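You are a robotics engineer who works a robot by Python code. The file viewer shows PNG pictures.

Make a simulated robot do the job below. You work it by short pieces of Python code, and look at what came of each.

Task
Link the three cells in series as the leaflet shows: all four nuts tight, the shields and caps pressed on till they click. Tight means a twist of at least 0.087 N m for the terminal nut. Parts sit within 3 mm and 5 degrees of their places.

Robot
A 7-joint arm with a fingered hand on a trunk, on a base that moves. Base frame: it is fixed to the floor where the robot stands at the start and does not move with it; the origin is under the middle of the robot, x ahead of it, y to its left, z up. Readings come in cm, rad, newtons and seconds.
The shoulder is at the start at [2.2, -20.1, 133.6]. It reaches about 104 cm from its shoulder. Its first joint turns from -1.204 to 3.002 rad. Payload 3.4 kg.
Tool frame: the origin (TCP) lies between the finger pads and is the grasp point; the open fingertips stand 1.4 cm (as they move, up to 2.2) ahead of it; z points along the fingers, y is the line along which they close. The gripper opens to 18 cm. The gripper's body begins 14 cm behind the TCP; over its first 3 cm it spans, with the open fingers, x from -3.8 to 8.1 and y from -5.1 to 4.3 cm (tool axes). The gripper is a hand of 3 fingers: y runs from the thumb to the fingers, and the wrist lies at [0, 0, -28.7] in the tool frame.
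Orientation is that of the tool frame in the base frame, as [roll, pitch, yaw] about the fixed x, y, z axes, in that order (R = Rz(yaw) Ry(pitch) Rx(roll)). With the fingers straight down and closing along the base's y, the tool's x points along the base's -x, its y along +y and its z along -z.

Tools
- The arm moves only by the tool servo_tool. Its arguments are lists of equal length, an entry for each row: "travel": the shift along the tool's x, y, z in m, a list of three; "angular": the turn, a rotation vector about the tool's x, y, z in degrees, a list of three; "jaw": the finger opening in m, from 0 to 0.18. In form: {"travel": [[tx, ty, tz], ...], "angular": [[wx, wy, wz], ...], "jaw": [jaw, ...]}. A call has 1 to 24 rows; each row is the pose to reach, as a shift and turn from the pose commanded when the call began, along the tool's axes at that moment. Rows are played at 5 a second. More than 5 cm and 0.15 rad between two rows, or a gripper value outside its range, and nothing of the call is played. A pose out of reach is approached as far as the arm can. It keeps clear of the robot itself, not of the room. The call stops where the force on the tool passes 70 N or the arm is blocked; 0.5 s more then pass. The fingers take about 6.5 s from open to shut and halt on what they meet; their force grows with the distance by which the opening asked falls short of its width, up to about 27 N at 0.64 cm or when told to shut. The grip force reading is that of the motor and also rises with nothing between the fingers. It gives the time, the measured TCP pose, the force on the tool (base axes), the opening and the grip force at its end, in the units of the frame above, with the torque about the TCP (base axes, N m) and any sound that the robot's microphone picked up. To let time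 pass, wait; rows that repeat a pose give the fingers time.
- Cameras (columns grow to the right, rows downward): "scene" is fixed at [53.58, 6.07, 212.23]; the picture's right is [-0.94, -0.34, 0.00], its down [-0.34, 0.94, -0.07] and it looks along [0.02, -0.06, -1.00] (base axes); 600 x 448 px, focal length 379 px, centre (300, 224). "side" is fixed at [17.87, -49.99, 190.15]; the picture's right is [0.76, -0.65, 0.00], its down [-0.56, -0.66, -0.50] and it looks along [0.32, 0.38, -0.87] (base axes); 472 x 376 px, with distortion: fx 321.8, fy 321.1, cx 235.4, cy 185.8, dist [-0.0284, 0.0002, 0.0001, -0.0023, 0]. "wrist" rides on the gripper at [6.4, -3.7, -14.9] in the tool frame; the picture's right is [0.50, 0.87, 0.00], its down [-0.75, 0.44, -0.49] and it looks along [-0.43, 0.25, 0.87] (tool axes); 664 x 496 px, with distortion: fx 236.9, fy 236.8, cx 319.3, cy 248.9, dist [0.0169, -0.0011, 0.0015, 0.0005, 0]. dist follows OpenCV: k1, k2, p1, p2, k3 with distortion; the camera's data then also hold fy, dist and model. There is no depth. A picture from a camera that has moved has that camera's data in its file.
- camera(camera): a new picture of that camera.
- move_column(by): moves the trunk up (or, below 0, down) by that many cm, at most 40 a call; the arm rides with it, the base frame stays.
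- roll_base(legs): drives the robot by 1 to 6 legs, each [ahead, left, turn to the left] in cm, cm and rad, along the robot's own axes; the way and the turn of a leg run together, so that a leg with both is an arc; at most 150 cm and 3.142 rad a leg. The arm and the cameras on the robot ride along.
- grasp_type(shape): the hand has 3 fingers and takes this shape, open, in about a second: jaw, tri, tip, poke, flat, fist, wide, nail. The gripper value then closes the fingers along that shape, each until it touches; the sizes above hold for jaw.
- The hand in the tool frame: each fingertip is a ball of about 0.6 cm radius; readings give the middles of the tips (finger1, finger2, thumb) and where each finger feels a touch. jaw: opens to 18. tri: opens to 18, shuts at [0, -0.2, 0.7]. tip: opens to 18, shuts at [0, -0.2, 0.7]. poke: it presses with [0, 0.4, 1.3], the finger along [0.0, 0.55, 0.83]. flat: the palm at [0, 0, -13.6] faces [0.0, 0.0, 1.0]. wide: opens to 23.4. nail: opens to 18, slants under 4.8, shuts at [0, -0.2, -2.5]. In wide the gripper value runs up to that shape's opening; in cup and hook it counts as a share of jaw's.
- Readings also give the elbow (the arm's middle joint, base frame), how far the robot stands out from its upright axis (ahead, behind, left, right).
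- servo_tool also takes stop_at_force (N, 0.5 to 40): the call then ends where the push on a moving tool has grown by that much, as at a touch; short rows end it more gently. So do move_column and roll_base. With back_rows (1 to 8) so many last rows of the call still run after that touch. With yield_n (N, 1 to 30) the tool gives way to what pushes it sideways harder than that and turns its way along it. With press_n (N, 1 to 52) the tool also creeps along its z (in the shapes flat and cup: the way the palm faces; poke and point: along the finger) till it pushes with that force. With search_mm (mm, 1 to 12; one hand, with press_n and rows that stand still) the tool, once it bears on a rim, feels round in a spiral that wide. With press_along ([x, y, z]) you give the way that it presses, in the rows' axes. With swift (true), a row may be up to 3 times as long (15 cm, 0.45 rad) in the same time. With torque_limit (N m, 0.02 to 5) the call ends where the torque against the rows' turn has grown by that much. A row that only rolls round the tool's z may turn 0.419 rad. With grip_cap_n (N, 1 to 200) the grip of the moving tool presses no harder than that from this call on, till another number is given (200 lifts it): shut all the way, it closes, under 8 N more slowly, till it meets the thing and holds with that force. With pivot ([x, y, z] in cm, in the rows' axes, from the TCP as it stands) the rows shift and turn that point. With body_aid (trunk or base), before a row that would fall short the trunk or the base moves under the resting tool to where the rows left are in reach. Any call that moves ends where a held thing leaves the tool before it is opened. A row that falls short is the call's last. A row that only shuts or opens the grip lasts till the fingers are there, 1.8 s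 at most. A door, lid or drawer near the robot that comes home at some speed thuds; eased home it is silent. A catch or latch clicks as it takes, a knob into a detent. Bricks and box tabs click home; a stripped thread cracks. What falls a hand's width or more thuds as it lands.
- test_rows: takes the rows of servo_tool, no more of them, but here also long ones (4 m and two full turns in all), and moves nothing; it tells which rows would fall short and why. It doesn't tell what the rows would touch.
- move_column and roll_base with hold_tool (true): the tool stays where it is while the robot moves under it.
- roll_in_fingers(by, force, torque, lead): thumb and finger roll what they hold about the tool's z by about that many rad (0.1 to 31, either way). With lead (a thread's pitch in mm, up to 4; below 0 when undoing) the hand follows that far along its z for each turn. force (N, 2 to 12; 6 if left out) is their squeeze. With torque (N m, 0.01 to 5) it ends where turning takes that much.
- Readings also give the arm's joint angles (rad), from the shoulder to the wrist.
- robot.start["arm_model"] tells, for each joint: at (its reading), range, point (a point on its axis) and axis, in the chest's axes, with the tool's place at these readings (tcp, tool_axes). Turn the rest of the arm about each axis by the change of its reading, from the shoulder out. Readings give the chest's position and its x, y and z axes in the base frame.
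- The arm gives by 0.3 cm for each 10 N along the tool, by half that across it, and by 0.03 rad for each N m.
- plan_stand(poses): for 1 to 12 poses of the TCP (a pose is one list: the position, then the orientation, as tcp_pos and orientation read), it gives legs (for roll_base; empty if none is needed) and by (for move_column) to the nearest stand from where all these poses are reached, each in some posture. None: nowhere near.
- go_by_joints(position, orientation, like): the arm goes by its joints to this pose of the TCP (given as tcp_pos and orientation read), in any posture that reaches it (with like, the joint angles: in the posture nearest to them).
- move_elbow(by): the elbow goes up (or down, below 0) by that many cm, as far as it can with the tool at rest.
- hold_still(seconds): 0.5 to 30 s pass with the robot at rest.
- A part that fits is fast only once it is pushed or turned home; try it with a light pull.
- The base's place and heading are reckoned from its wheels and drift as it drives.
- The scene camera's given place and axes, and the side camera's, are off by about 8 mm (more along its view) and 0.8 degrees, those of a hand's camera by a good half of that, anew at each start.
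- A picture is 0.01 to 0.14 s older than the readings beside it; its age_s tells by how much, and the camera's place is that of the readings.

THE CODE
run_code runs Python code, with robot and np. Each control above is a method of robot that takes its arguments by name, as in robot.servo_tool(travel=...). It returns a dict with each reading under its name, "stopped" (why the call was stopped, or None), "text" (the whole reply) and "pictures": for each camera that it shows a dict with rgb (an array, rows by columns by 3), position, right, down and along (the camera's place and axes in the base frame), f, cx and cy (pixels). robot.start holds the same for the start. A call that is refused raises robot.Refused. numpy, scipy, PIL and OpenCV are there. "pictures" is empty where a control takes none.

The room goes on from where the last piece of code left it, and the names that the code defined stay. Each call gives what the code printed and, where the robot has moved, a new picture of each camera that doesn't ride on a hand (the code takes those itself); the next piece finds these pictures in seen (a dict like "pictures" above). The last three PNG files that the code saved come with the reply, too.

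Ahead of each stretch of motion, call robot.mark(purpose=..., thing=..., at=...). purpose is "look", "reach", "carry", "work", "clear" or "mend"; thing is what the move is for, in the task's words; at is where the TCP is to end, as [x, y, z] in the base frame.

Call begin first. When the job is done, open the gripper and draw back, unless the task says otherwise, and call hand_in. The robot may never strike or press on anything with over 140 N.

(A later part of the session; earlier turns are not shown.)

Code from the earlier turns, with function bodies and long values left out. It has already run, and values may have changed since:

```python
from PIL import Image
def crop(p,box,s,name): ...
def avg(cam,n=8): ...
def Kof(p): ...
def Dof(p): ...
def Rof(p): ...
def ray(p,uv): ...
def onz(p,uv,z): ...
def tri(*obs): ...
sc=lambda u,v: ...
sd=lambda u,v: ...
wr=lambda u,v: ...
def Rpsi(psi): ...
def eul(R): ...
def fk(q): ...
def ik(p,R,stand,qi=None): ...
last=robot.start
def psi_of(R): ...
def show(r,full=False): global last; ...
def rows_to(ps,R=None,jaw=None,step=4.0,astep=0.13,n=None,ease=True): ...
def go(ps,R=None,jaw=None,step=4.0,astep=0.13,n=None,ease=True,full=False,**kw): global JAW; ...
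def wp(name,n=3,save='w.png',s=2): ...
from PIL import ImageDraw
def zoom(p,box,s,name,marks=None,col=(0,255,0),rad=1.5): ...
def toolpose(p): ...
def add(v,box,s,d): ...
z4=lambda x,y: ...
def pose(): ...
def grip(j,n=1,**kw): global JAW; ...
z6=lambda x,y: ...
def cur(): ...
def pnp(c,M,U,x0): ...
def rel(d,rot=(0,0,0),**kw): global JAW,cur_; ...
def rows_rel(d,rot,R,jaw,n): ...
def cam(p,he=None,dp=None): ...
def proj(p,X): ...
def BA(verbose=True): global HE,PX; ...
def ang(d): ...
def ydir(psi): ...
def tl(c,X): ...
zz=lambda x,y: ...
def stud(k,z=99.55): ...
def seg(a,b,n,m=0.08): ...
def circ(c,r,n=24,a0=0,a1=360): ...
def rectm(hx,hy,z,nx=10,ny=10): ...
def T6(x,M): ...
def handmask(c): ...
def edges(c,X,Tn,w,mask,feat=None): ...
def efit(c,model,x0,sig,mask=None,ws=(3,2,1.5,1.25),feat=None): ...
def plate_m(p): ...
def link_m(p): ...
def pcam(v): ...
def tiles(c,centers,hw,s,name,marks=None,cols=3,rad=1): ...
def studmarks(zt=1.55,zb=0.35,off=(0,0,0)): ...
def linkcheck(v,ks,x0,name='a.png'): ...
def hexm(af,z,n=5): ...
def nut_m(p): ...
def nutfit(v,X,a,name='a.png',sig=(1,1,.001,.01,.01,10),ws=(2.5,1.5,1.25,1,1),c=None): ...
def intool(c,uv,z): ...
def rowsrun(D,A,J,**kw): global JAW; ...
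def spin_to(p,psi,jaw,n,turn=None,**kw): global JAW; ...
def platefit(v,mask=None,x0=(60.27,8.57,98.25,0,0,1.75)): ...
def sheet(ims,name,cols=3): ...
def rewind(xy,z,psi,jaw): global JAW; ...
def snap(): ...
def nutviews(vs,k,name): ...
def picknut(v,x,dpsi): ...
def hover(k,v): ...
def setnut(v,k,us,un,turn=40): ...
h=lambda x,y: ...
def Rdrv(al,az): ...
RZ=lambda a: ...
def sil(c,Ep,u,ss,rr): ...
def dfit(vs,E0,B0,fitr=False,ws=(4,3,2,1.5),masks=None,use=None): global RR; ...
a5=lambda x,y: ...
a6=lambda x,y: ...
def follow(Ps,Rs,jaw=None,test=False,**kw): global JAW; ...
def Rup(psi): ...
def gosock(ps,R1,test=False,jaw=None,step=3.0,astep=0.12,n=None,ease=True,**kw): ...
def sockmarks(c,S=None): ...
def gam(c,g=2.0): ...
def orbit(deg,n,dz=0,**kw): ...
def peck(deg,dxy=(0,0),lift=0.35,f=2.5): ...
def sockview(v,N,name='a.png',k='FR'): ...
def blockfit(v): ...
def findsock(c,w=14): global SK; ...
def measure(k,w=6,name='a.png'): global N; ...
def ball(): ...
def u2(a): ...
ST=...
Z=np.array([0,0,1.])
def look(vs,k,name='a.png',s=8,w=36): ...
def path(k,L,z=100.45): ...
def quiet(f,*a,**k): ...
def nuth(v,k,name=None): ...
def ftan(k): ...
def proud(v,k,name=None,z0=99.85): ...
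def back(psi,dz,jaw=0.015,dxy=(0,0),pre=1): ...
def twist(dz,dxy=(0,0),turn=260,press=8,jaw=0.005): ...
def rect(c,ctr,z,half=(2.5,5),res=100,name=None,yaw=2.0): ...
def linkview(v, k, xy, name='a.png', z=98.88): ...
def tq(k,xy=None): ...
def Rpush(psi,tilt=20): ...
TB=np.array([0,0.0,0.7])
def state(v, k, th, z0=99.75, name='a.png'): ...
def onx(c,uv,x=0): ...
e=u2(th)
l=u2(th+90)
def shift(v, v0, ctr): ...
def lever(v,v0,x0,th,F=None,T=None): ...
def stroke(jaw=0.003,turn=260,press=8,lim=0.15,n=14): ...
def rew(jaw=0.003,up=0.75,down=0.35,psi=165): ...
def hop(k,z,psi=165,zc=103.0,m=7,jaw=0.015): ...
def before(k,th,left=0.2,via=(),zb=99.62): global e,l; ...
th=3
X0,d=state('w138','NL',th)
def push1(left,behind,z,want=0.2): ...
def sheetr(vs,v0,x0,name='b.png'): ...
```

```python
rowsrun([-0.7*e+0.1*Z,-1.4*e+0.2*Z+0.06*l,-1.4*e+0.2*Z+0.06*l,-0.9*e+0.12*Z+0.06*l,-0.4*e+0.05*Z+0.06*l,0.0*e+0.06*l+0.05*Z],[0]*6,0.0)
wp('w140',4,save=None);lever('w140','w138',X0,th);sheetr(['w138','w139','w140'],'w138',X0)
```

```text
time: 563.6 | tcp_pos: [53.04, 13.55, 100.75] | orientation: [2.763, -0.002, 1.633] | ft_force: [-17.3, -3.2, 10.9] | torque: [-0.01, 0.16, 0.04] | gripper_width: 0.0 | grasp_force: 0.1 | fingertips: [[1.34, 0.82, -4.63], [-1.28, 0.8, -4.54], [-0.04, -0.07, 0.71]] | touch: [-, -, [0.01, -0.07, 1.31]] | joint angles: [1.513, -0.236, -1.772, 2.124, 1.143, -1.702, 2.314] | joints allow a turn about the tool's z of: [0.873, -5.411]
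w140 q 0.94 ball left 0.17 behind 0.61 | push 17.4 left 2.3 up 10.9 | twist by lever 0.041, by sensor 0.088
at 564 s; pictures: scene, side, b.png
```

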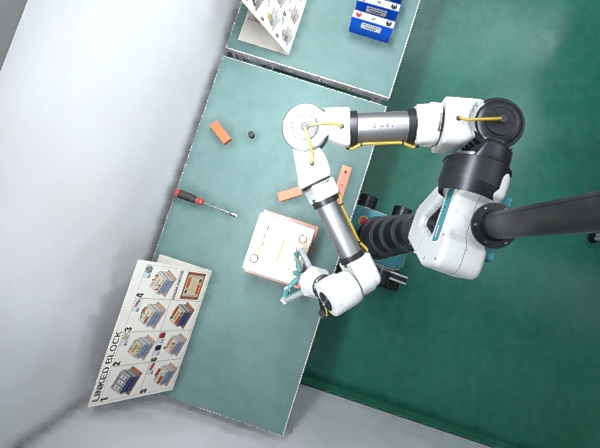

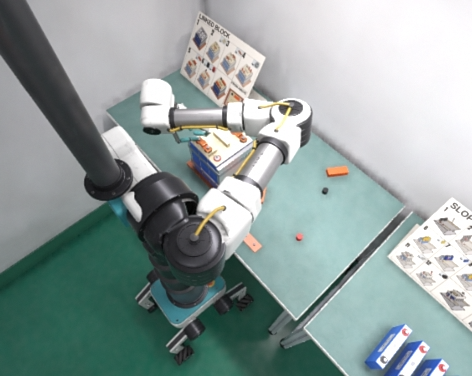

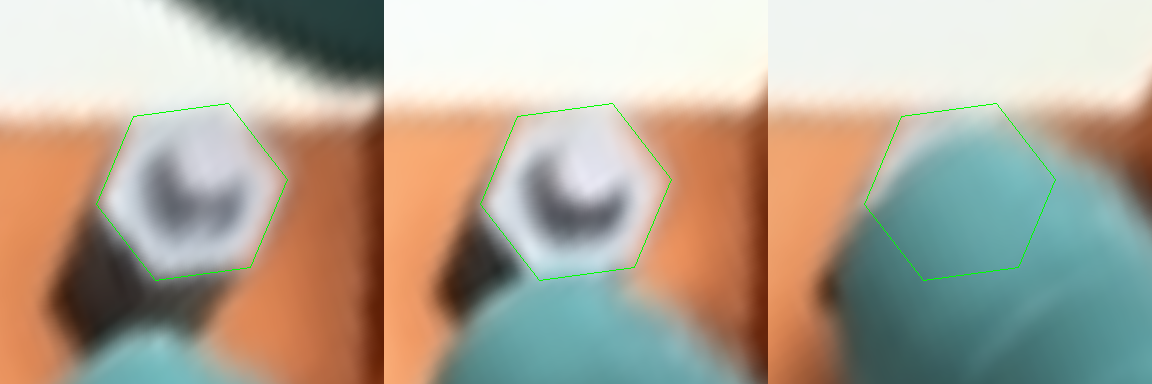

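```python
def turnpush(a0,a1,dth,dz=0,n=5):
    # a0,a1: (ahead,left) of the unloaded thumb tip from the nut's axis, before and after; dth: clockwise turn
    global th,e,l
    t,R=cur();Ps=[];Rs=[];b0=a0[0]*u2(th)+a0[1]*u2(th+90)
    for s in np.arange(1,n+1)/n:
        a=np.array(a0)+(np.array(a1)-a0)*min(1,s*1.25);q=th-dth*s;Q=RZ(-dth*s)@R
        Ps.append(t+a[0]*u2(q)+a[1]*u2(q+90)-b0+R@TB-Q@TB+dz*s*Z);Rs.append(Q)
    th-=dth;e=u2(th);l=u2(th+90);follow(Ps,Rs,0.0)
turnpush((0.36,0.3),(1.6,0.38),15,0.0)
wp('w141',4,save=None);lever('w141','w138',X0,th);sheetr(['w138','w140','w141'],'w138',X0)
```

```text
time: 565.1 | tcp_pos: [53.43, 13.69, 101.16] | orientation: [2.777, -0.003, 1.384] | ft_force: [-30.4, 1.0, 17.0] | torque: [-0.02, 0.52, -0.01] | gripper_width: 0.0 | grasp_force: 0.1 | fingertips: [[1.34, 0.82, -4.63], [-1.28, 0.8, -4.54], [-0.02, -0.57, 0.96]] | touch: [-, -, [0.08, -0.65, 1.54]] | joint angles: [1.494, -0.274, -1.737, 2.033, 1.22, -1.768, 2.498] | joints allow a turn about the tool's z of: [0.524, -5.585]
w141 q 0.79 ball left 0.09 behind 0.65 | push 29.9 left 5.3 up 17.0 | twist by lever 0.052, by sensor 0.041
at 565 s; pictures: scene, side, b.png
```

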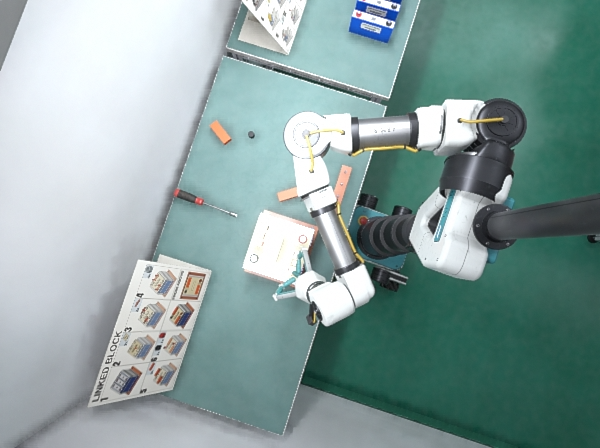

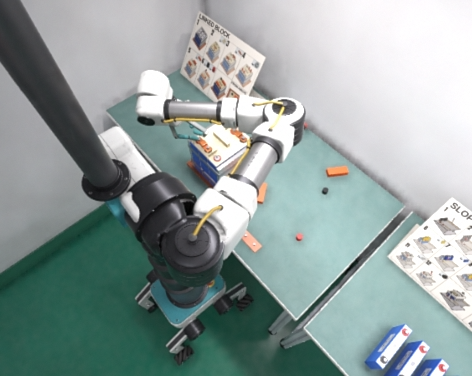

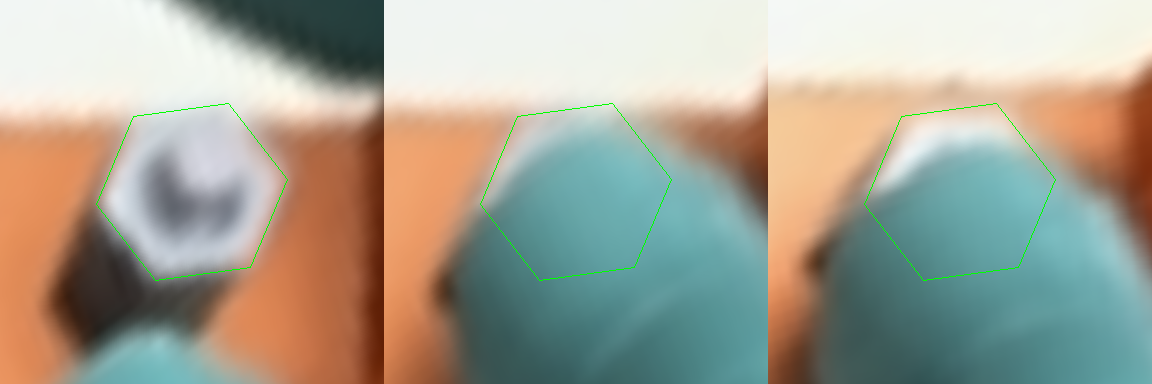

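```python
def lever(v,v0,x0,th,F=None,T=None):
    s,q=shift(v,v0,x0);N=np.array(x0[:3])+s;c=cam(v);e=u2(th);l=u2(th+90);B=c['T']+c['RT']@(c['tips'][2]*[0,1,1])-N
    F=np.array(last['ft_force']) if F is None else np.array(F);T=last['torque'][2] if T is None else T;d=c['T']-N
    print(v,'q %.2f ball left %.2f behind %.2f dz %.2f | push %.1f left %.1f up %.1f | twist by lever %.3f, by sensor %.3f'%(q,B@l,-B@e,B[2],-F@e,-F@l,F[2],(-F@e*(B@l)-F@l*0.5)/100,T+(d[0]*F[1]-d[1]*F[0])/100))
    tc=last.get('touch')
    if tc is not None and tc[2] is not None and not isinstance(tc[2],str):
        P=c['T']+c['RT']@np.array(tc[2])-N;print('   contact left %.2f behind %.2f dz %.2f, twist by touch %.3f'%(P@l,-P@e,P[2],(P[0]*F[1]-P[1]*F[0])/100))
D=0.55*e+0.5*l
rowsrun([s*D for s in(0.35,0.7,1)],[0]*3,0.0)
wp('w142',4,save=None);lever('w142','w138',X0,th);sheetr(['w138','w141','w142'],'w138',X0)
```

```text
time: 566.0 | tcp_pos: [53.71, 13.74, 101.32] | orientation: [2.782, 0.002, 1.385] | ft_force: [-36.4, -5.7, 19.0] | torque: [-0.14, 0.71, -0.01] | gripper_width: 0.0 | grasp_force: 0.0 | fingertips: [[1.34, 0.82, -4.63], [-1.28, 0.8, -4.54], [0.02, -0.75, 0.96]] | touch: [-, -, [-0.15, -0.78, 1.52]] | joint angles: [1.494, -0.276, -1.731, 2.014, 1.227, -1.765, 2.478] | joints allow a turn about the tool's z of: [0.524, -5.585]
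w142 q 0.78 ball left 0.23 behind 0.62 dz 0.37 | push 34.4 left 13.1 up 19.0 | twist by lever 0.146, by sensor 0.107
   contact left 0.09 behind 0.44 dz -0.17, twist by touch 0.088
at 566 s; pictures: scene, side, b.png
```

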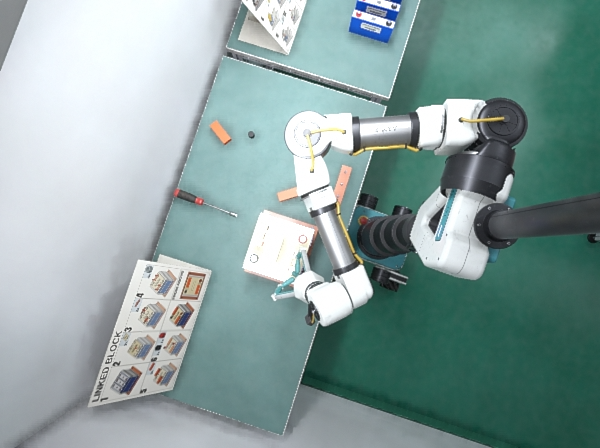

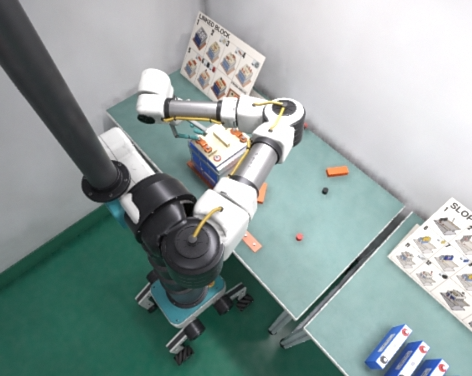

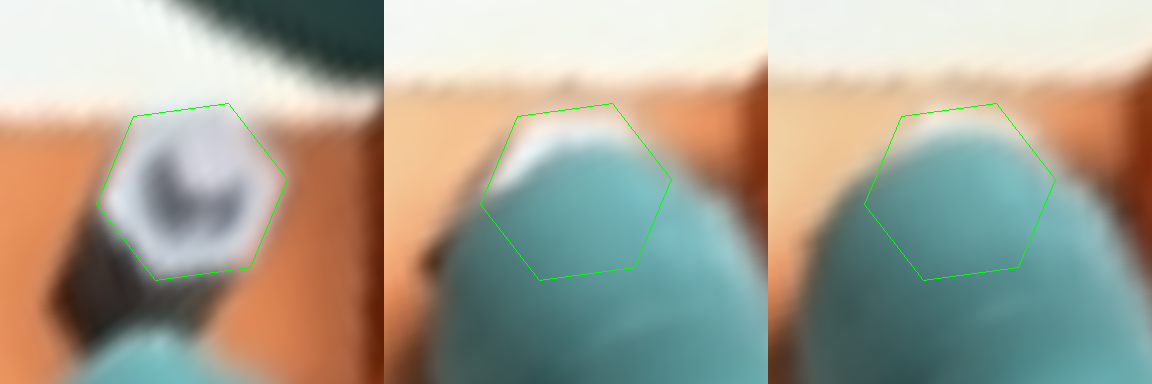

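```python
u=-(2.15*e+0.88*l)-1.65*e+0.2*l
rowsrun([s*u+z*Z for s,z in((0.15,0),(0.4,0),(0.65,0),(0.88,0),(1,0))],[0]*5,0.0)
x,d=state('w143','NL',th);linkview('w143','NL',x[:2],'b.png')
```

```text
time: 568.3 | tcp_pos: [52.1, 13.84, 100.24] | orientation: [2.757, -0.005, 1.368] | ft_force: [-0.8, -0.9, -0.1] | torque: [-0.03, 0.01, -0.03] | gripper_width: 0.0 | grasp_force: 0.1 | fingertips: [[1.34, 0.82, -4.63], [-1.28, 0.8, -4.54], [-0.03, -0.14, 0.74]] | joint angles: [1.475, -0.316, -1.763, 2.051, 1.201, -1.801, 2.574] | joints allow a turn about the tool's z of: [0.524, -5.585]
w143 NL nut [53.87 13.44] in tool [-0.05  1.47  1.11] stud proud -0.128 turn 20.5 sc 0.25
ball left 0.01 behind 1.63 z 99.49 | F push 0.6 left 1.0 up -0.1 | torque -0.011
at 568 s; pictures: scene, side, a.png, b.png
```

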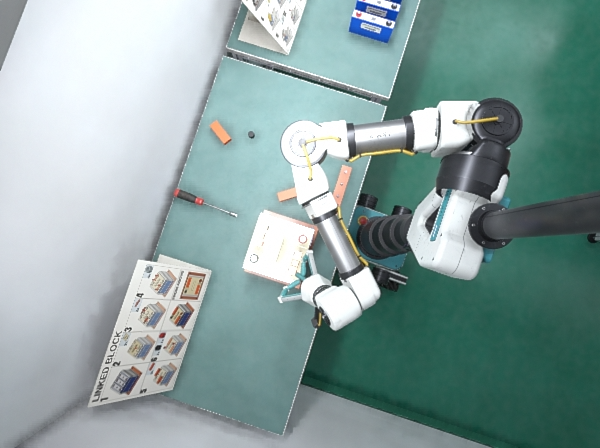

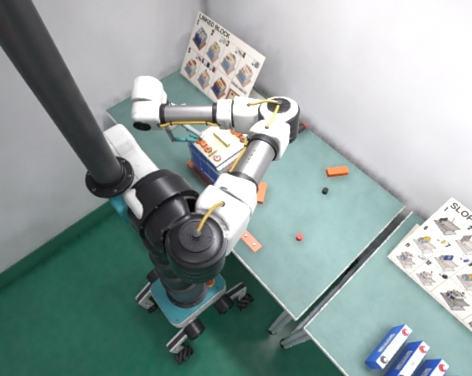

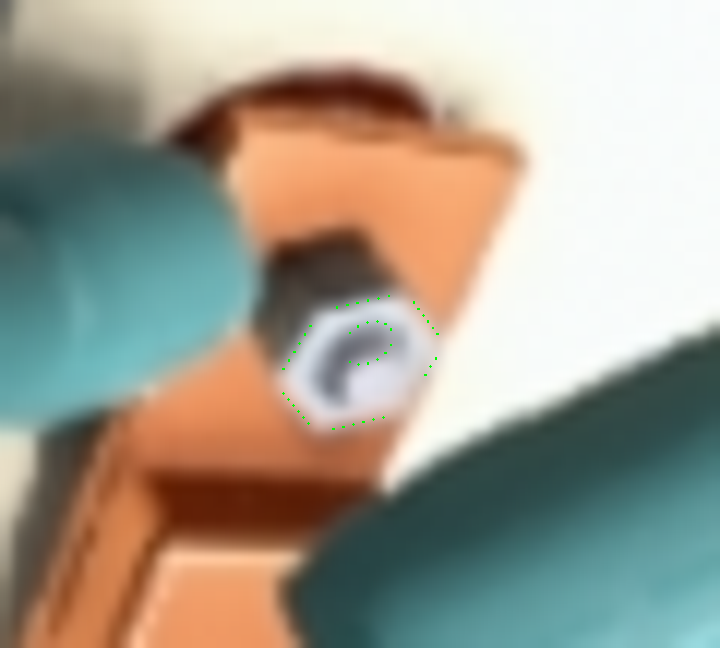

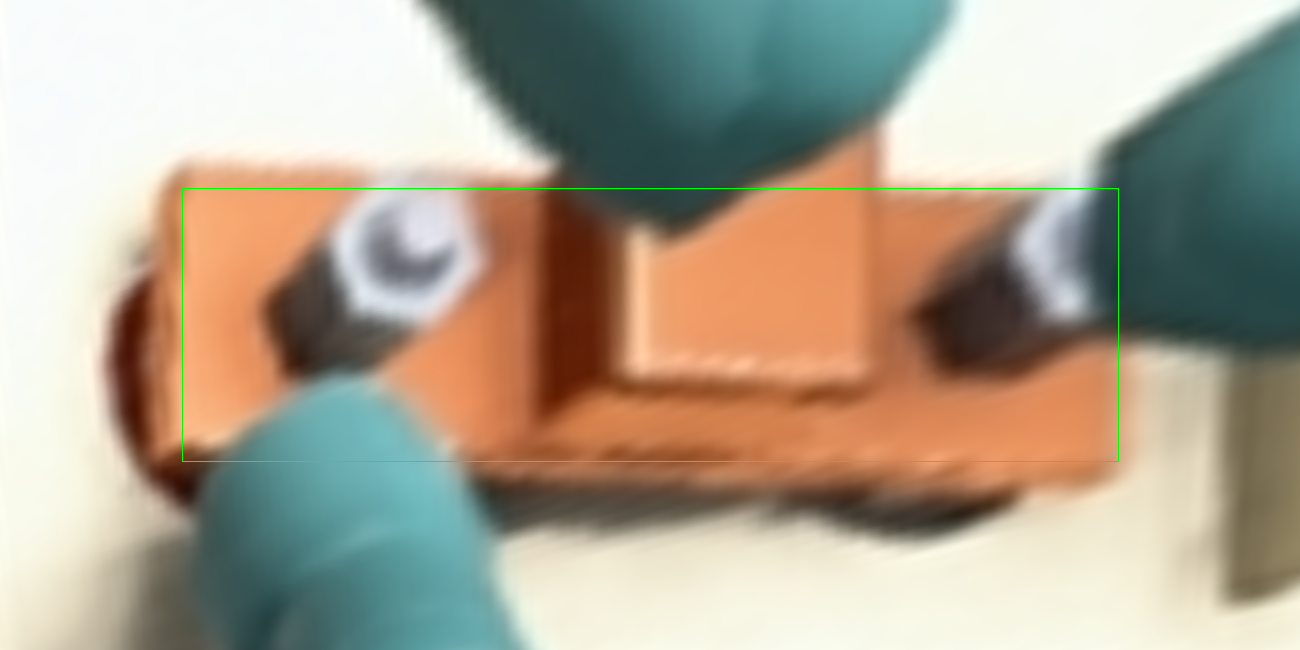

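```python
def chisel(d,z,want=0.15):
    # d: thumb tip from the nut's axis now; goes to about 17 N
    b=np.r_[d[:2],z]
    rowsrun([a*e+lf*l+zz*Z-b for a,lf,zz in((-1.2,want,100.08),(-0.85,want,100.08),(-0.5,want,100.0),(-0.05,want,99.9),(0.4,want+0.05,99.82))],[0]*5,0.0)
X0=x;th=-25;e=u2(th);l=u2(th+90);R=Rpush(th-90,-22)
go([np.r_[x[:2],0]-1.6*e+0.15*l+100.05*Z-R@TB],R,0.0,n=4)
wp('w144',4,save=None);lever('w144','w143',X0,th)
```

```text
time: 569.9 | tcp_pos: [52.21, 14.49, 100.81] | orientation: [2.757, -0.002, 1.129] | ft_force: [0.4, -0.1, -0.2] | torque: [0.03, -0.01, 0.02] | gripper_width: 0.0 | grasp_force: 0.1 | fingertips: [[1.34, 0.82, -4.63], [-1.28, 0.8, -4.54], [0.0, -0.02, 0.83]] | joint angles: [1.518, -0.379, -1.744, 1.943, 1.323, -1.81, 2.766] | joints allow a turn about the tool's z of: [0.175, -5.76]
w144 q 0.80 ball left 0.20 behind 1.67 dz 0.22 | push -0.4 left -0.1 up -0.2 | twist by lever -0.001, by sensor 0.018
at 570 s; pictures: scene, side
```

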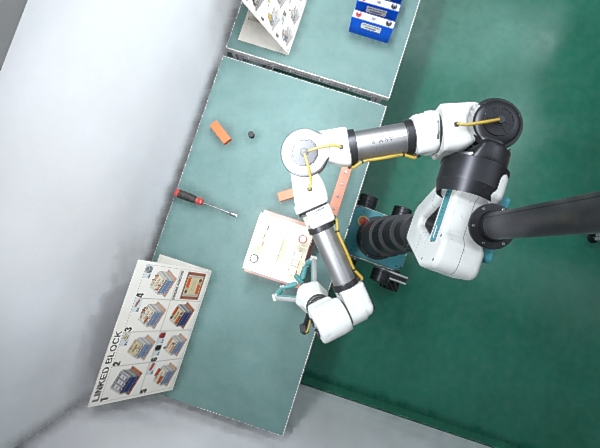

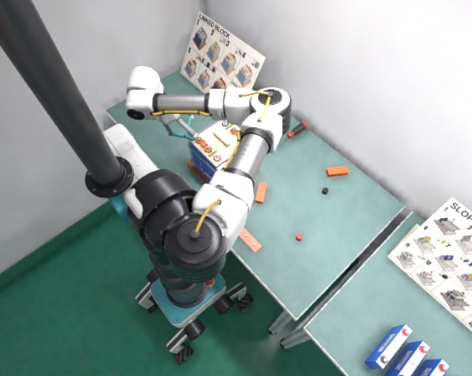

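```python
chisel(0.2*l-1.63*e,100.08,0.2)
wp('w145',4,save=None);lever('w145','w143',X0,th);sheetr(['w143','w144','w145'],'w143',X0)
```

```text
time: 571.5 | tcp_pos: [53.99, 14.18, 100.64] | orientation: [2.76, -0.004, 1.133] | ft_force: [-6.1, 8.4, 5.4] | torque: [0.09, 0.11, -0.02] | gripper_width: 0.0 | grasp_force: 0.1 | fingertips: [[1.34, 0.82, -4.63], [-1.28, 0.8, -4.54], [-0.01, -0.53, 0.87]] | touch: [-, -, [-0.22, -0.44, 1.14]] | joint angles: [1.52, -0.34, -1.745, 1.941, 1.307, -1.791, 2.724] | joints allow a turn about the tool's z of: [0.349, -5.76]
w145 q 0.73 ball left 0.53 behind 0.52 dz -0.15 | push 9.1 left -5.0 up 5.4 | twist by lever 0.023, by sensor 0.011
   contact left 0.32 behind 0.33 dz -0.37, twist by touch 0.012
at 571 s; pictures: scene, side, b.png
```

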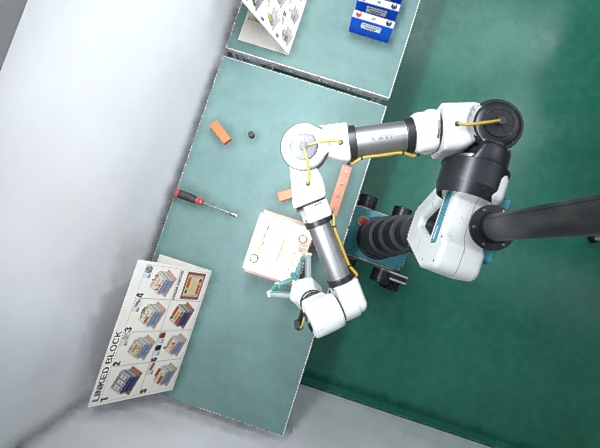

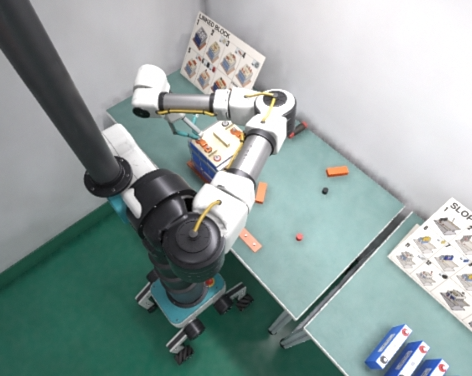

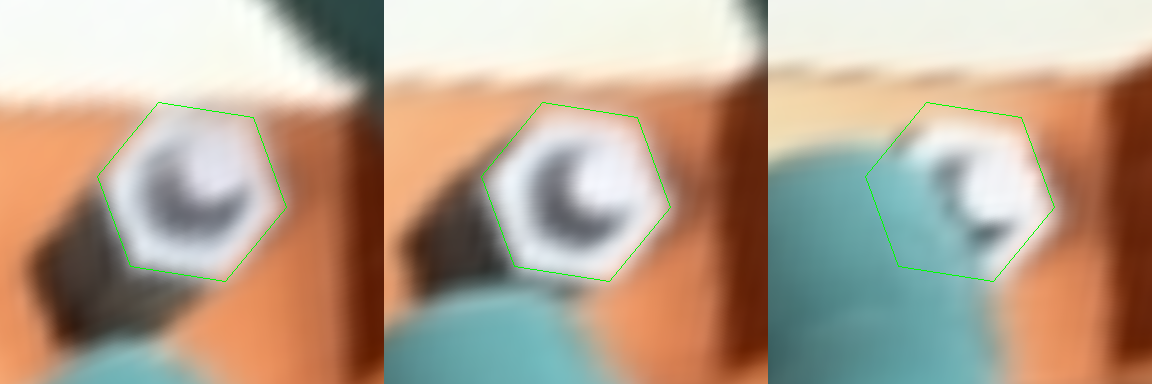

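```python
A=0.4*e+0.25*l+99.82*Z
th=-9.5;e2,l2=e,l;e=u2(th);l=u2(th+90)
rowsrun([p-A for p in(-0.3*e2+0.3*l2+99.9*Z,-1.1*e2+0.25*l2+100.05*Z,-1.45*e+0.05*l+100.15*Z)],[0]*3,0.0)
x,d=state('w146','NL',th);X0=x
```

```text
time: 572.7 | tcp_pos: [52.29, 13.94, 100.83] | orientation: [2.753, -0.003, 1.131] | ft_force: [0.5, 0.3, -0.9] | torque: [0.0, -0.02, -0.02] | gripper_width: 0.0 | grasp_force: 0.1 | fingertips: [[1.34, 0.82, -4.63], [-1.28, 0.8, -4.54], [0.04, 0.21, 0.66]] | joint angles: [1.517, -0.365, -1.744, 1.96, 1.319, -1.815, 2.77] | joints allow a turn about the tool's z of: [0.175, -5.76]
w146 NL nut [53.88 13.48] in tool [0.23 1.14 1.65] stud proud 0.083 turn 19.1 sc 0.33
ball left 0.15 behind 1.24 z 100.31 | F push -0.4 left -0.4 up -0.9 | torque -0.027
at 573 s; pictures: scene, side, a.png
```

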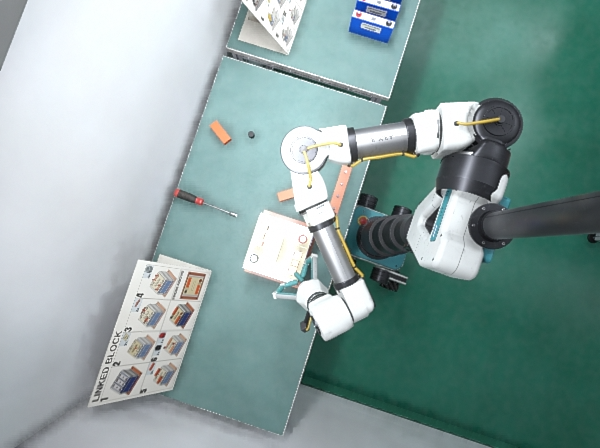

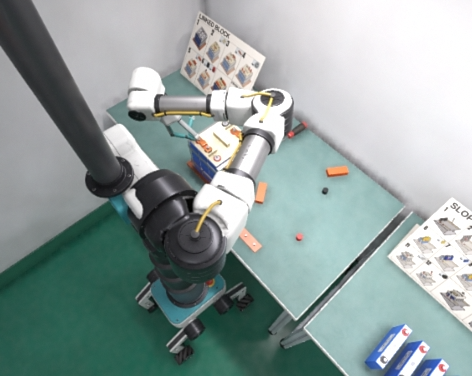

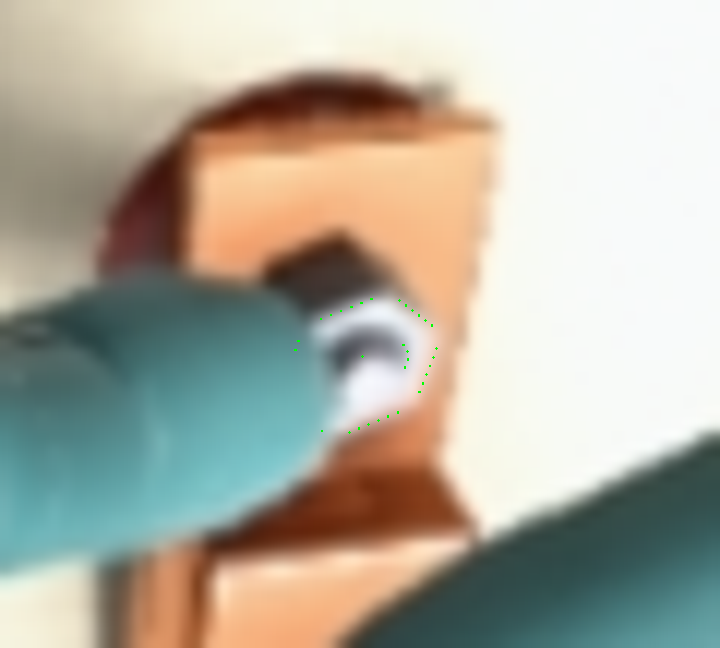

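```python
chisel(0.16*l-1.42*e,100.18,0.0)
wp('w147',4,save=None);lever('w147','w146',X0,th);sheetr(['w146','w147'],'w146',X0)
```

```text
time: 574.3 | tcp_pos: [53.31, 13.61, 101.0] | orientation: [2.763, 0.002, 1.135] | ft_force: [-13.9, 0.8, 10.3] | torque: [0.02, 0.13, 0.02] | gripper_width: 0.0 | grasp_force: 0.1 | fingertips: [[1.34, 0.82, -4.63], [-1.28, 0.8, -4.54], [0.09, -0.43, 0.82]] | touch: [-, -, [0.09, -0.25, 1.3]] | joint angles: [1.518, -0.337, -1.738, 1.955, 1.316, -1.801, 2.731] | joints allow a turn about the tool's z of: [0.349, -5.76]
w147 q 0.86 ball left 0.09 behind 0.74 dz 0.28 | push 13.8 left 1.5 up 10.3 | twist by lever 0.019, by sensor 0.038
   contact left 0.08 behind 0.38 dz -0.10, twist by touch 0.017
at 574 s; pictures: scene, side, b.png
```

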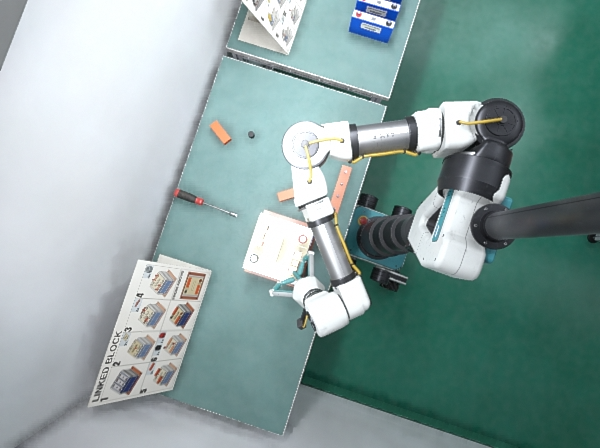

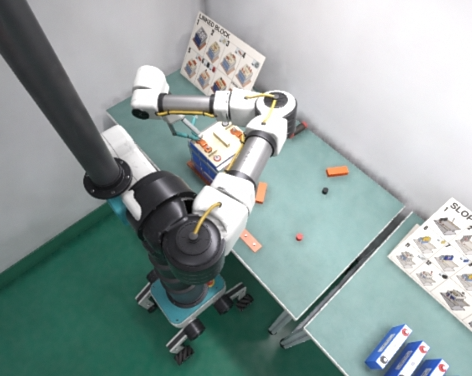

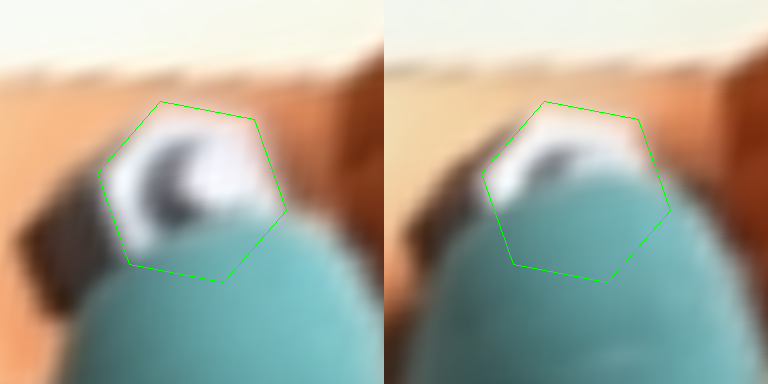

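```python
D=1.85*e+0.08*l-0.12*Z
rowsrun([s*D for s in(0.25,0.5,0.78,1)],[0]*4,0.0)
wp('w148',4,save=None);lever('w148','w146',X0,th);sheetr(['w146','w147','w148'],'w146',X0)
```

```text
time: 575.7 | tcp_pos: [53.69, 13.55, 101.27] | orientation: [2.783, 0.005, 1.147] | ft_force: [-36.0, -1.6, 20.5] | torque: [0.03, 0.7, 0.06] | gripper_width: 0.0 | grasp_force: 0.0 | fingertips: [[1.34, 0.82, -4.63], [-1.28, 0.8, -4.54], [0.0, -0.87, 1.02]] | touch: [-, -, [0.13, -0.82, 1.47]] | joint angles: [1.52, -0.316, -1.726, 1.941, 1.323, -1.785, 2.683] | joints allow a turn about the tool's z of: [0.349, -5.585]
w148 q 0.82 ball left 0.17 behind 0.64 dz 0.29 | push 35.2 left 7.5 up 20.5 | twist by lever 0.099, by sensor 0.097
   contact left 0.25 behind 0.41 dz -0.11, twist by touch 0.117
at 576 s; pictures: scene, side, b.png
```

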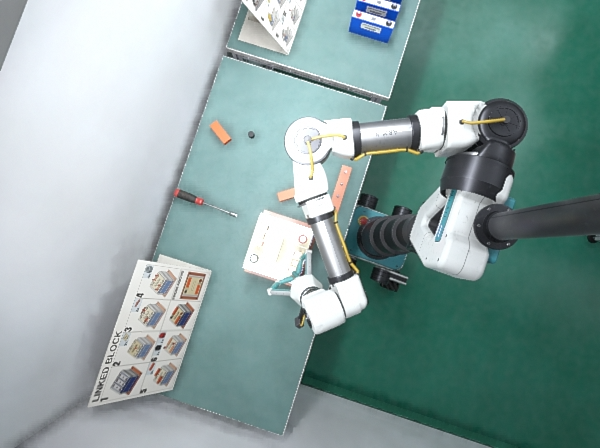

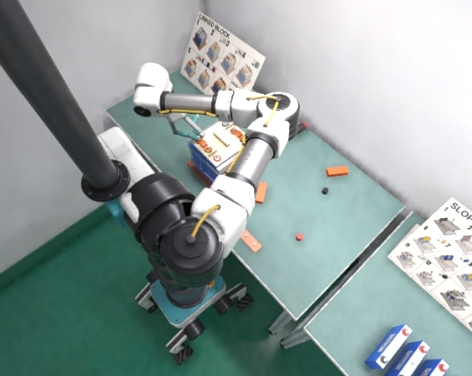

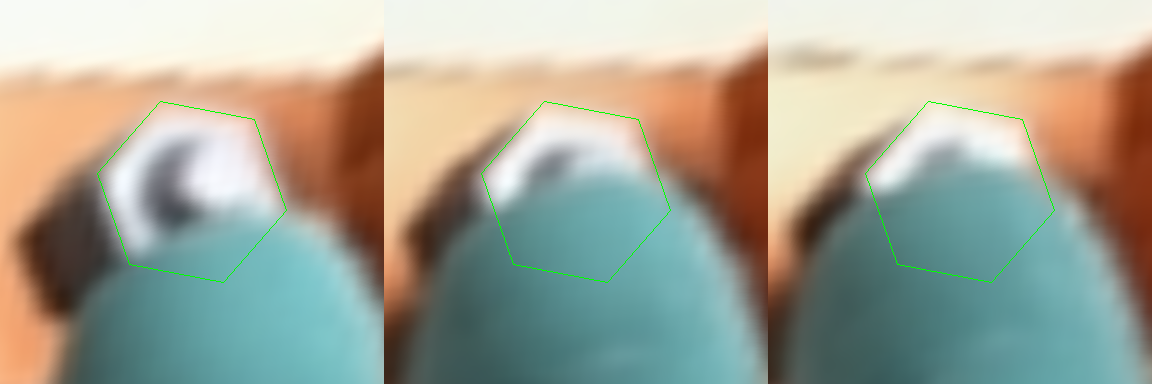

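```python
D=0.15*e+0.22*l
rowsrun([s*D for s in(0.5,1)],[0]*2,0.0)
wp('w149',4,save=None);lever('w149','w146',X0,th)
u=-(2.4*e+0.35*l)-1.6*e+0.1*l
if last['ft_force'][2]>5:
    rowsrun([s*u+z*Z for s,z in((0.15,0),(0.4,0),(0.65,0.05),(0.88,0.15),(1,0.3))],[0]*5,0.0)
    x,d=state('w150','NL',th)
```

```text
time: 577.4 | tcp_pos: [55.99, 13.55, 100.53] | orientation: [2.755, -0.002, 1.131] | ft_force: [0.2, -0.4, 0.6] | torque: [-0.01, 0.03, -0.01] | gripper_width: 0.0 | grasp_force: 0.0 | fingertips: [[1.34, 0.82, -4.63], [-1.38, 0.83, -4.67], [0.0, 0.0, 0.69]] | joint angles: [1.52, -0.316, -1.756, 1.92, 1.29, -1.782, 2.684] | joints allow a turn about the tool's z of: [0.349, -5.76]
w149 q 0.69 ball left 0.40 behind -2.19 dz 0.01 | push -0.3 left 0.4 up 0.6 | twist by lever 0.001, by sensor -0.018
at 577 s; pictures: scene, side
```

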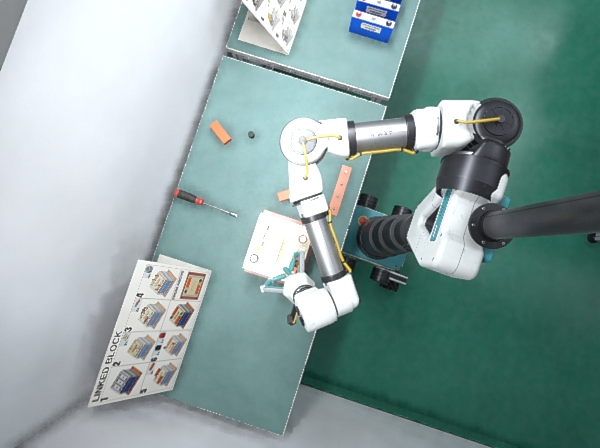

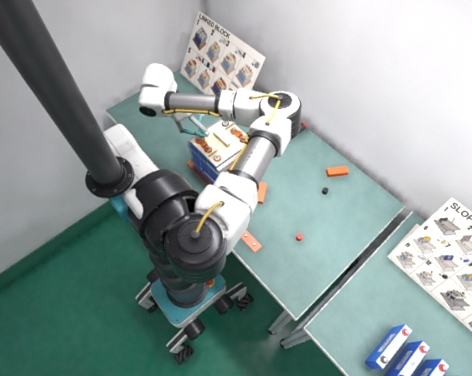

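```python
robot.mark(purpose='reach',thing='terminal nut',at=[64.4,8.9,100.8])
th=2;e=u2(th);l=u2(th+90);R=Rpush(-20-90,-22)
tb=ST['FM']-1.75*e+0.0*l-R@TB;t0=cur()[0]
P=[t0+[0.8,-0.3,1.8],[60.2,11.2,103.3],tb+101.8*Z-0.6*e,tb+100.7*Z]
print(robot.test_rows(**rows_to(P,R,0.0,step=1.8))['text'].split('\n')[0])
go(P,R,0.0,step=1.8)
go([tb+100.1*Z],R,0.0,n=3)
X0,d=state('w150','FM',th);proud('w150','NL','b.png',99.76);proud('w150','NM',None,99.76)
```

```text
every row is in reach
time: 579.8 | tcp_pos: [64.22, 8.79, 101.29] | orientation: [2.76, 0.002, 1.217] | ft_force: [-0.6, -0.2, 0.1] | torque: [0.02, 0.01, 0.0] | gripper_width: 0.0 | grasp_force: 0.2 | fingertips: [[1.34, 0.82, -4.63], [-1.38, 0.83, -4.67], [0.0, 0.0, 0.69]] | joint angles: [1.555, -0.113, -1.758, 1.958, 1.236, -1.705, 2.44] | joints allow a turn about the tool's z of: [0.698, -5.411]
time: 581.6 | tcp_pos: [64.38, 8.93, 100.93] | orientation: [2.756, -0.006, 1.224] | ft_force: [0.1, 0.2, 0.2] | torque: [0.0, 0.0, 0.05] | gripper_width: 0.0 | grasp_force: 0.1 | fingertips: [[1.34, 0.82, -4.63], [-1.38, 0.83, -4.67], [0.0, 0.0, 0.69]] | joint angles: [1.55, -0.11, -1.768, 1.962, 1.216, -1.695, 2.438] | joints allow a turn about the tool's z of: [0.698, -5.411]
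w150 FM nut [66.16  8.96] in tool [0.68 1.14 1.68] stud proud 0.388 turn 31.3 sc 0.24
ball left -0.10 behind 1.58 z 100.24 | F push -0.1 left -0.2 up 0.2 | torque 0.046
w150 NL nut [53.85 13.54] in tool [  0.81 -11.03  -3.26] stud proud 0.169 turn 19.9 sc 0.39
w150 NM nut [54.02  8.57] in tool [-3.81 -9.31 -2.59] stud proud 0.180 turn 29.4 sc 0.36
at 582 s; pictures: scene, side, a.png, b.png
```

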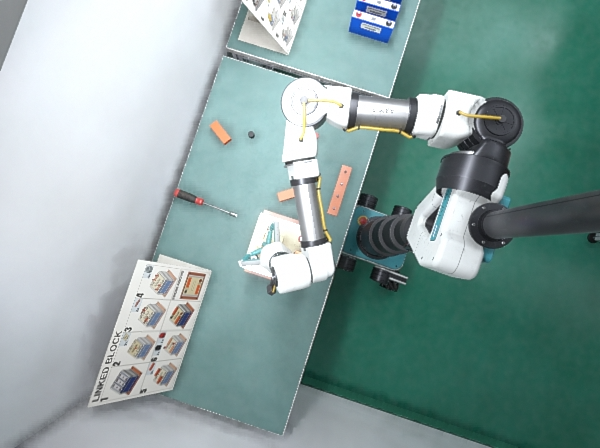

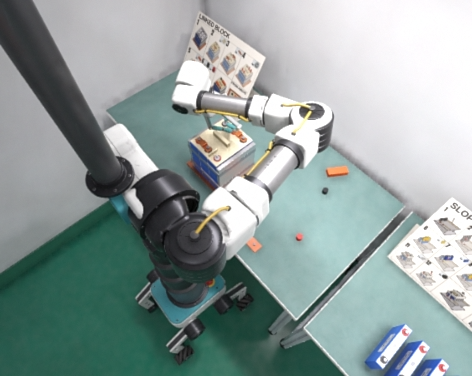

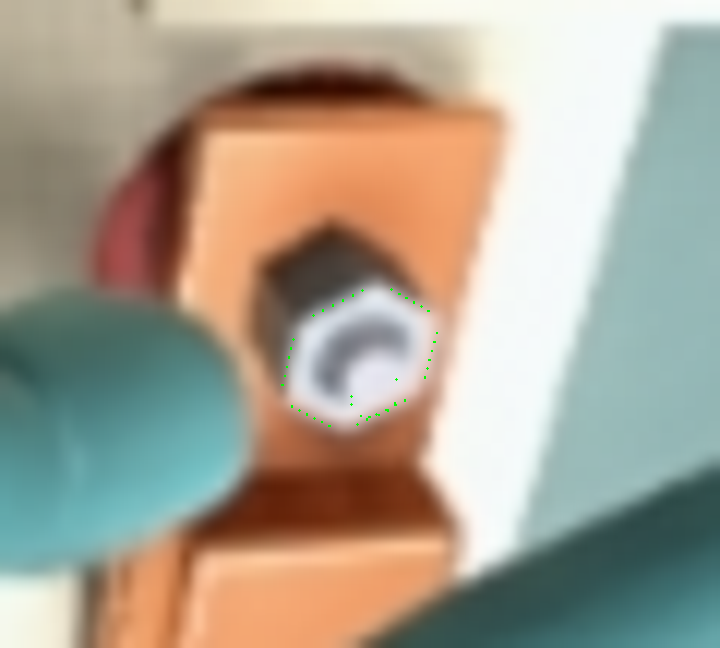

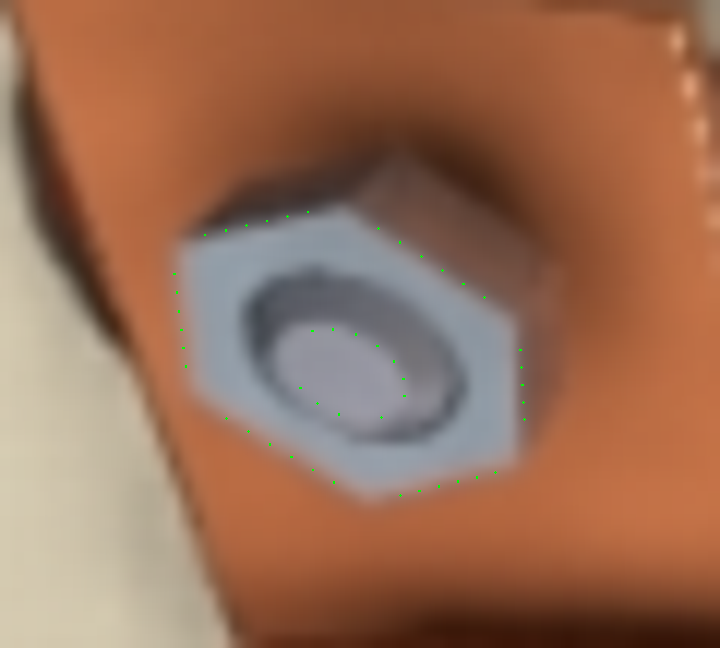

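```python
robot.mark(purpose='work',thing='terminal nut',at=[66.0,8.9,101.2])
chisel(-0.1*l-1.6*e,100.18,0.0)
wp('w151',4,save=None);lever('w151','w150',X0,th);sheetr(['w150','w151'],'w150',X0)
```

```text
time: 583.1 | tcp_pos: [65.58, 9.1, 101.09] | orientation: [2.762, -0.004, 1.231] | ft_force: [-14.9, -3.2, 10.1] | torque: [-0.04, 0.22, 0.01] | gripper_width: 0.0 | grasp_force: 0.0 | fingertips: [[1.34, 0.82, -4.63], [-1.38, 0.83, -4.67], [0.06, -0.37, 0.77]] | touch: [-, -, [0.13, -0.41, 1.47]] | joint angles: [1.55, -0.108, -1.763, 1.916, 1.218, -1.679, 2.386] | joints allow a turn about the tool's z of: [0.698, -5.411]
w151 q 0.84 ball left 0.19 behind 0.69 dz 0.43 | push 15.0 left 2.7 up 10.1 | twist by lever 0.041, by sensor 0.051
   contact left 0.23 behind 0.43 dz -0.23, twist by touch 0.046
at 583 s; pictures: scene, side, b.png
```

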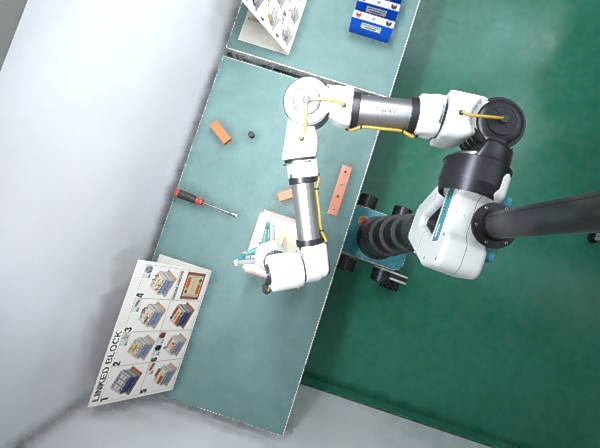

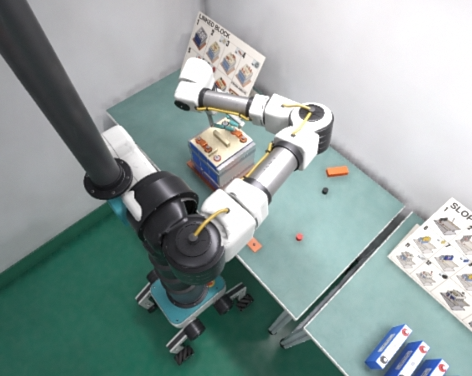

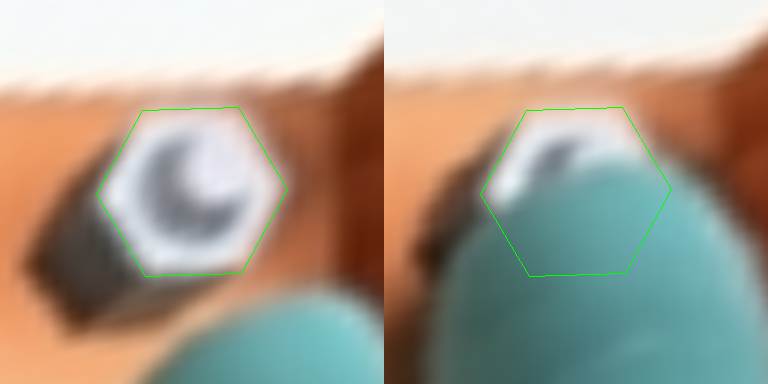

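```python
D=1.85*u2(-16)-0.18*Z
rowsrun([s*D for s in(0.25,0.5,0.78,1)],[0]*4,0.0)
wp('w152',4,save=None);lever('w152','w150',X0,th);sheetr(['w150','w151','w152'],'w150',X0)
```

```text
time: 584.5 | tcp_pos: [66.08, 9.09, 101.3] | orientation: [2.78, -0.005, 1.24] | ft_force: [-34.4, 3.4, 20.1] | torque: [0.1, 0.67, -0.02] | gripper_width: 0.0 | grasp_force: 0.0 | fingertips: [[1.34, 0.82, -4.63], [-1.38, 0.83, -4.67], [0.0, -0.91, 0.96]] | touch: [-, -, [0.0, -1.06, 1.59]] | joint angles: [1.573, -0.089, -1.756, 1.902, 1.248, -1.644, 2.344] | joints allow a turn about the tool's z of: [0.873, -5.411]
w152 q 0.79 ball left 0.32 behind 0.53 dz 0.32 | push 34.3 left -4.6 up 20.1 | twist by lever 0.086, by sensor 0.022
   contact left 0.29 behind 0.45 dz -0.32, twist by touch 0.080
at 584 s; pictures: scene, side, b.png
```

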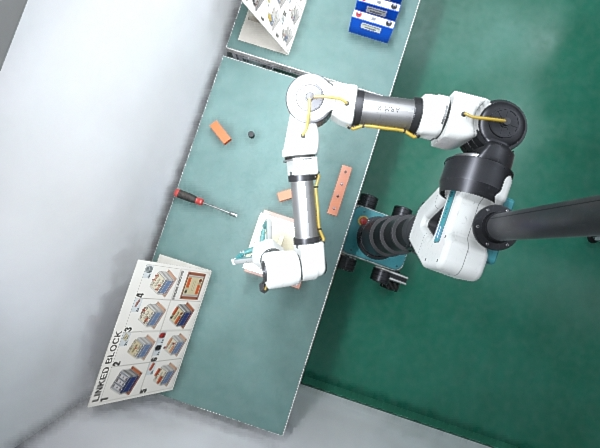

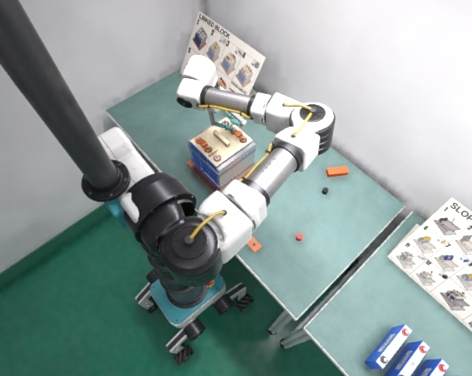

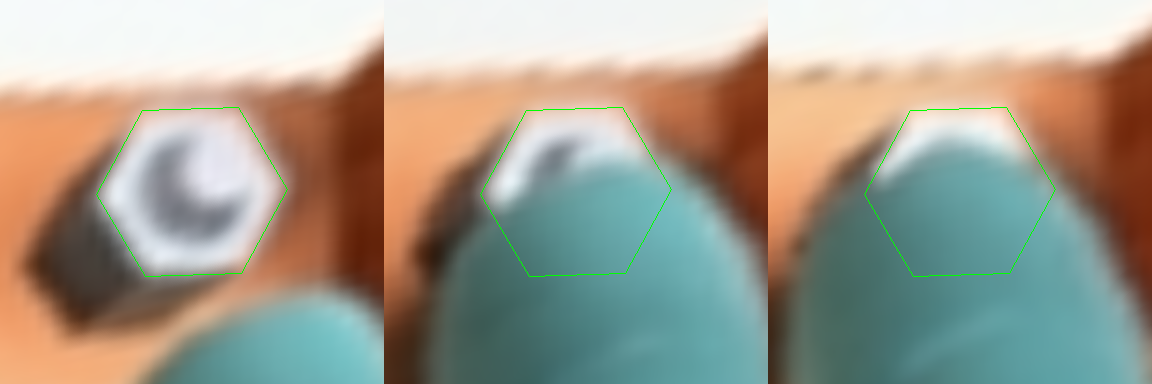

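```python
D=0.3*e+0.24*l
rowsrun([s*D for s in(0.5,1)],[0]*2,0.0)
wp('w153',4,save=None);lever('w153','w150',X0,th);sheetr(['w150','w152','w153'],'w150',X0)
```

```text
time: 585.5 | tcp_pos: [66.45, 9.17, 101.4] | orientation: [2.786, -0.001, 1.238] | ft_force: [-37.6, 1.0, 20.9] | torque: [0.01, 0.78, 0.01] | gripper_width: 0.0 | grasp_force: 0.0 | fingertips: [[1.34, 0.82, -4.63], [-1.38, 0.83, -4.67], [-0.01, -0.95, 0.95]] | touch: [-, -, [-0.08, -1.2, 1.52]] | joint angles: [1.571, -0.091, -1.754, 1.888, 1.253, -1.644, 2.332] | joints allow a turn about the tool's z of: [0.873, -5.411]
w153 q 0.77 ball left 0.39 behind 0.38 dz 0.36 | push 37.5 left -2.3 up 20.9 | twist by lever 0.134, by sensor 0.083
   contact left 0.33 behind 0.44 dz -0.26, twist by touch 0.112
at 585 s; pictures: scene, side, b.png
```

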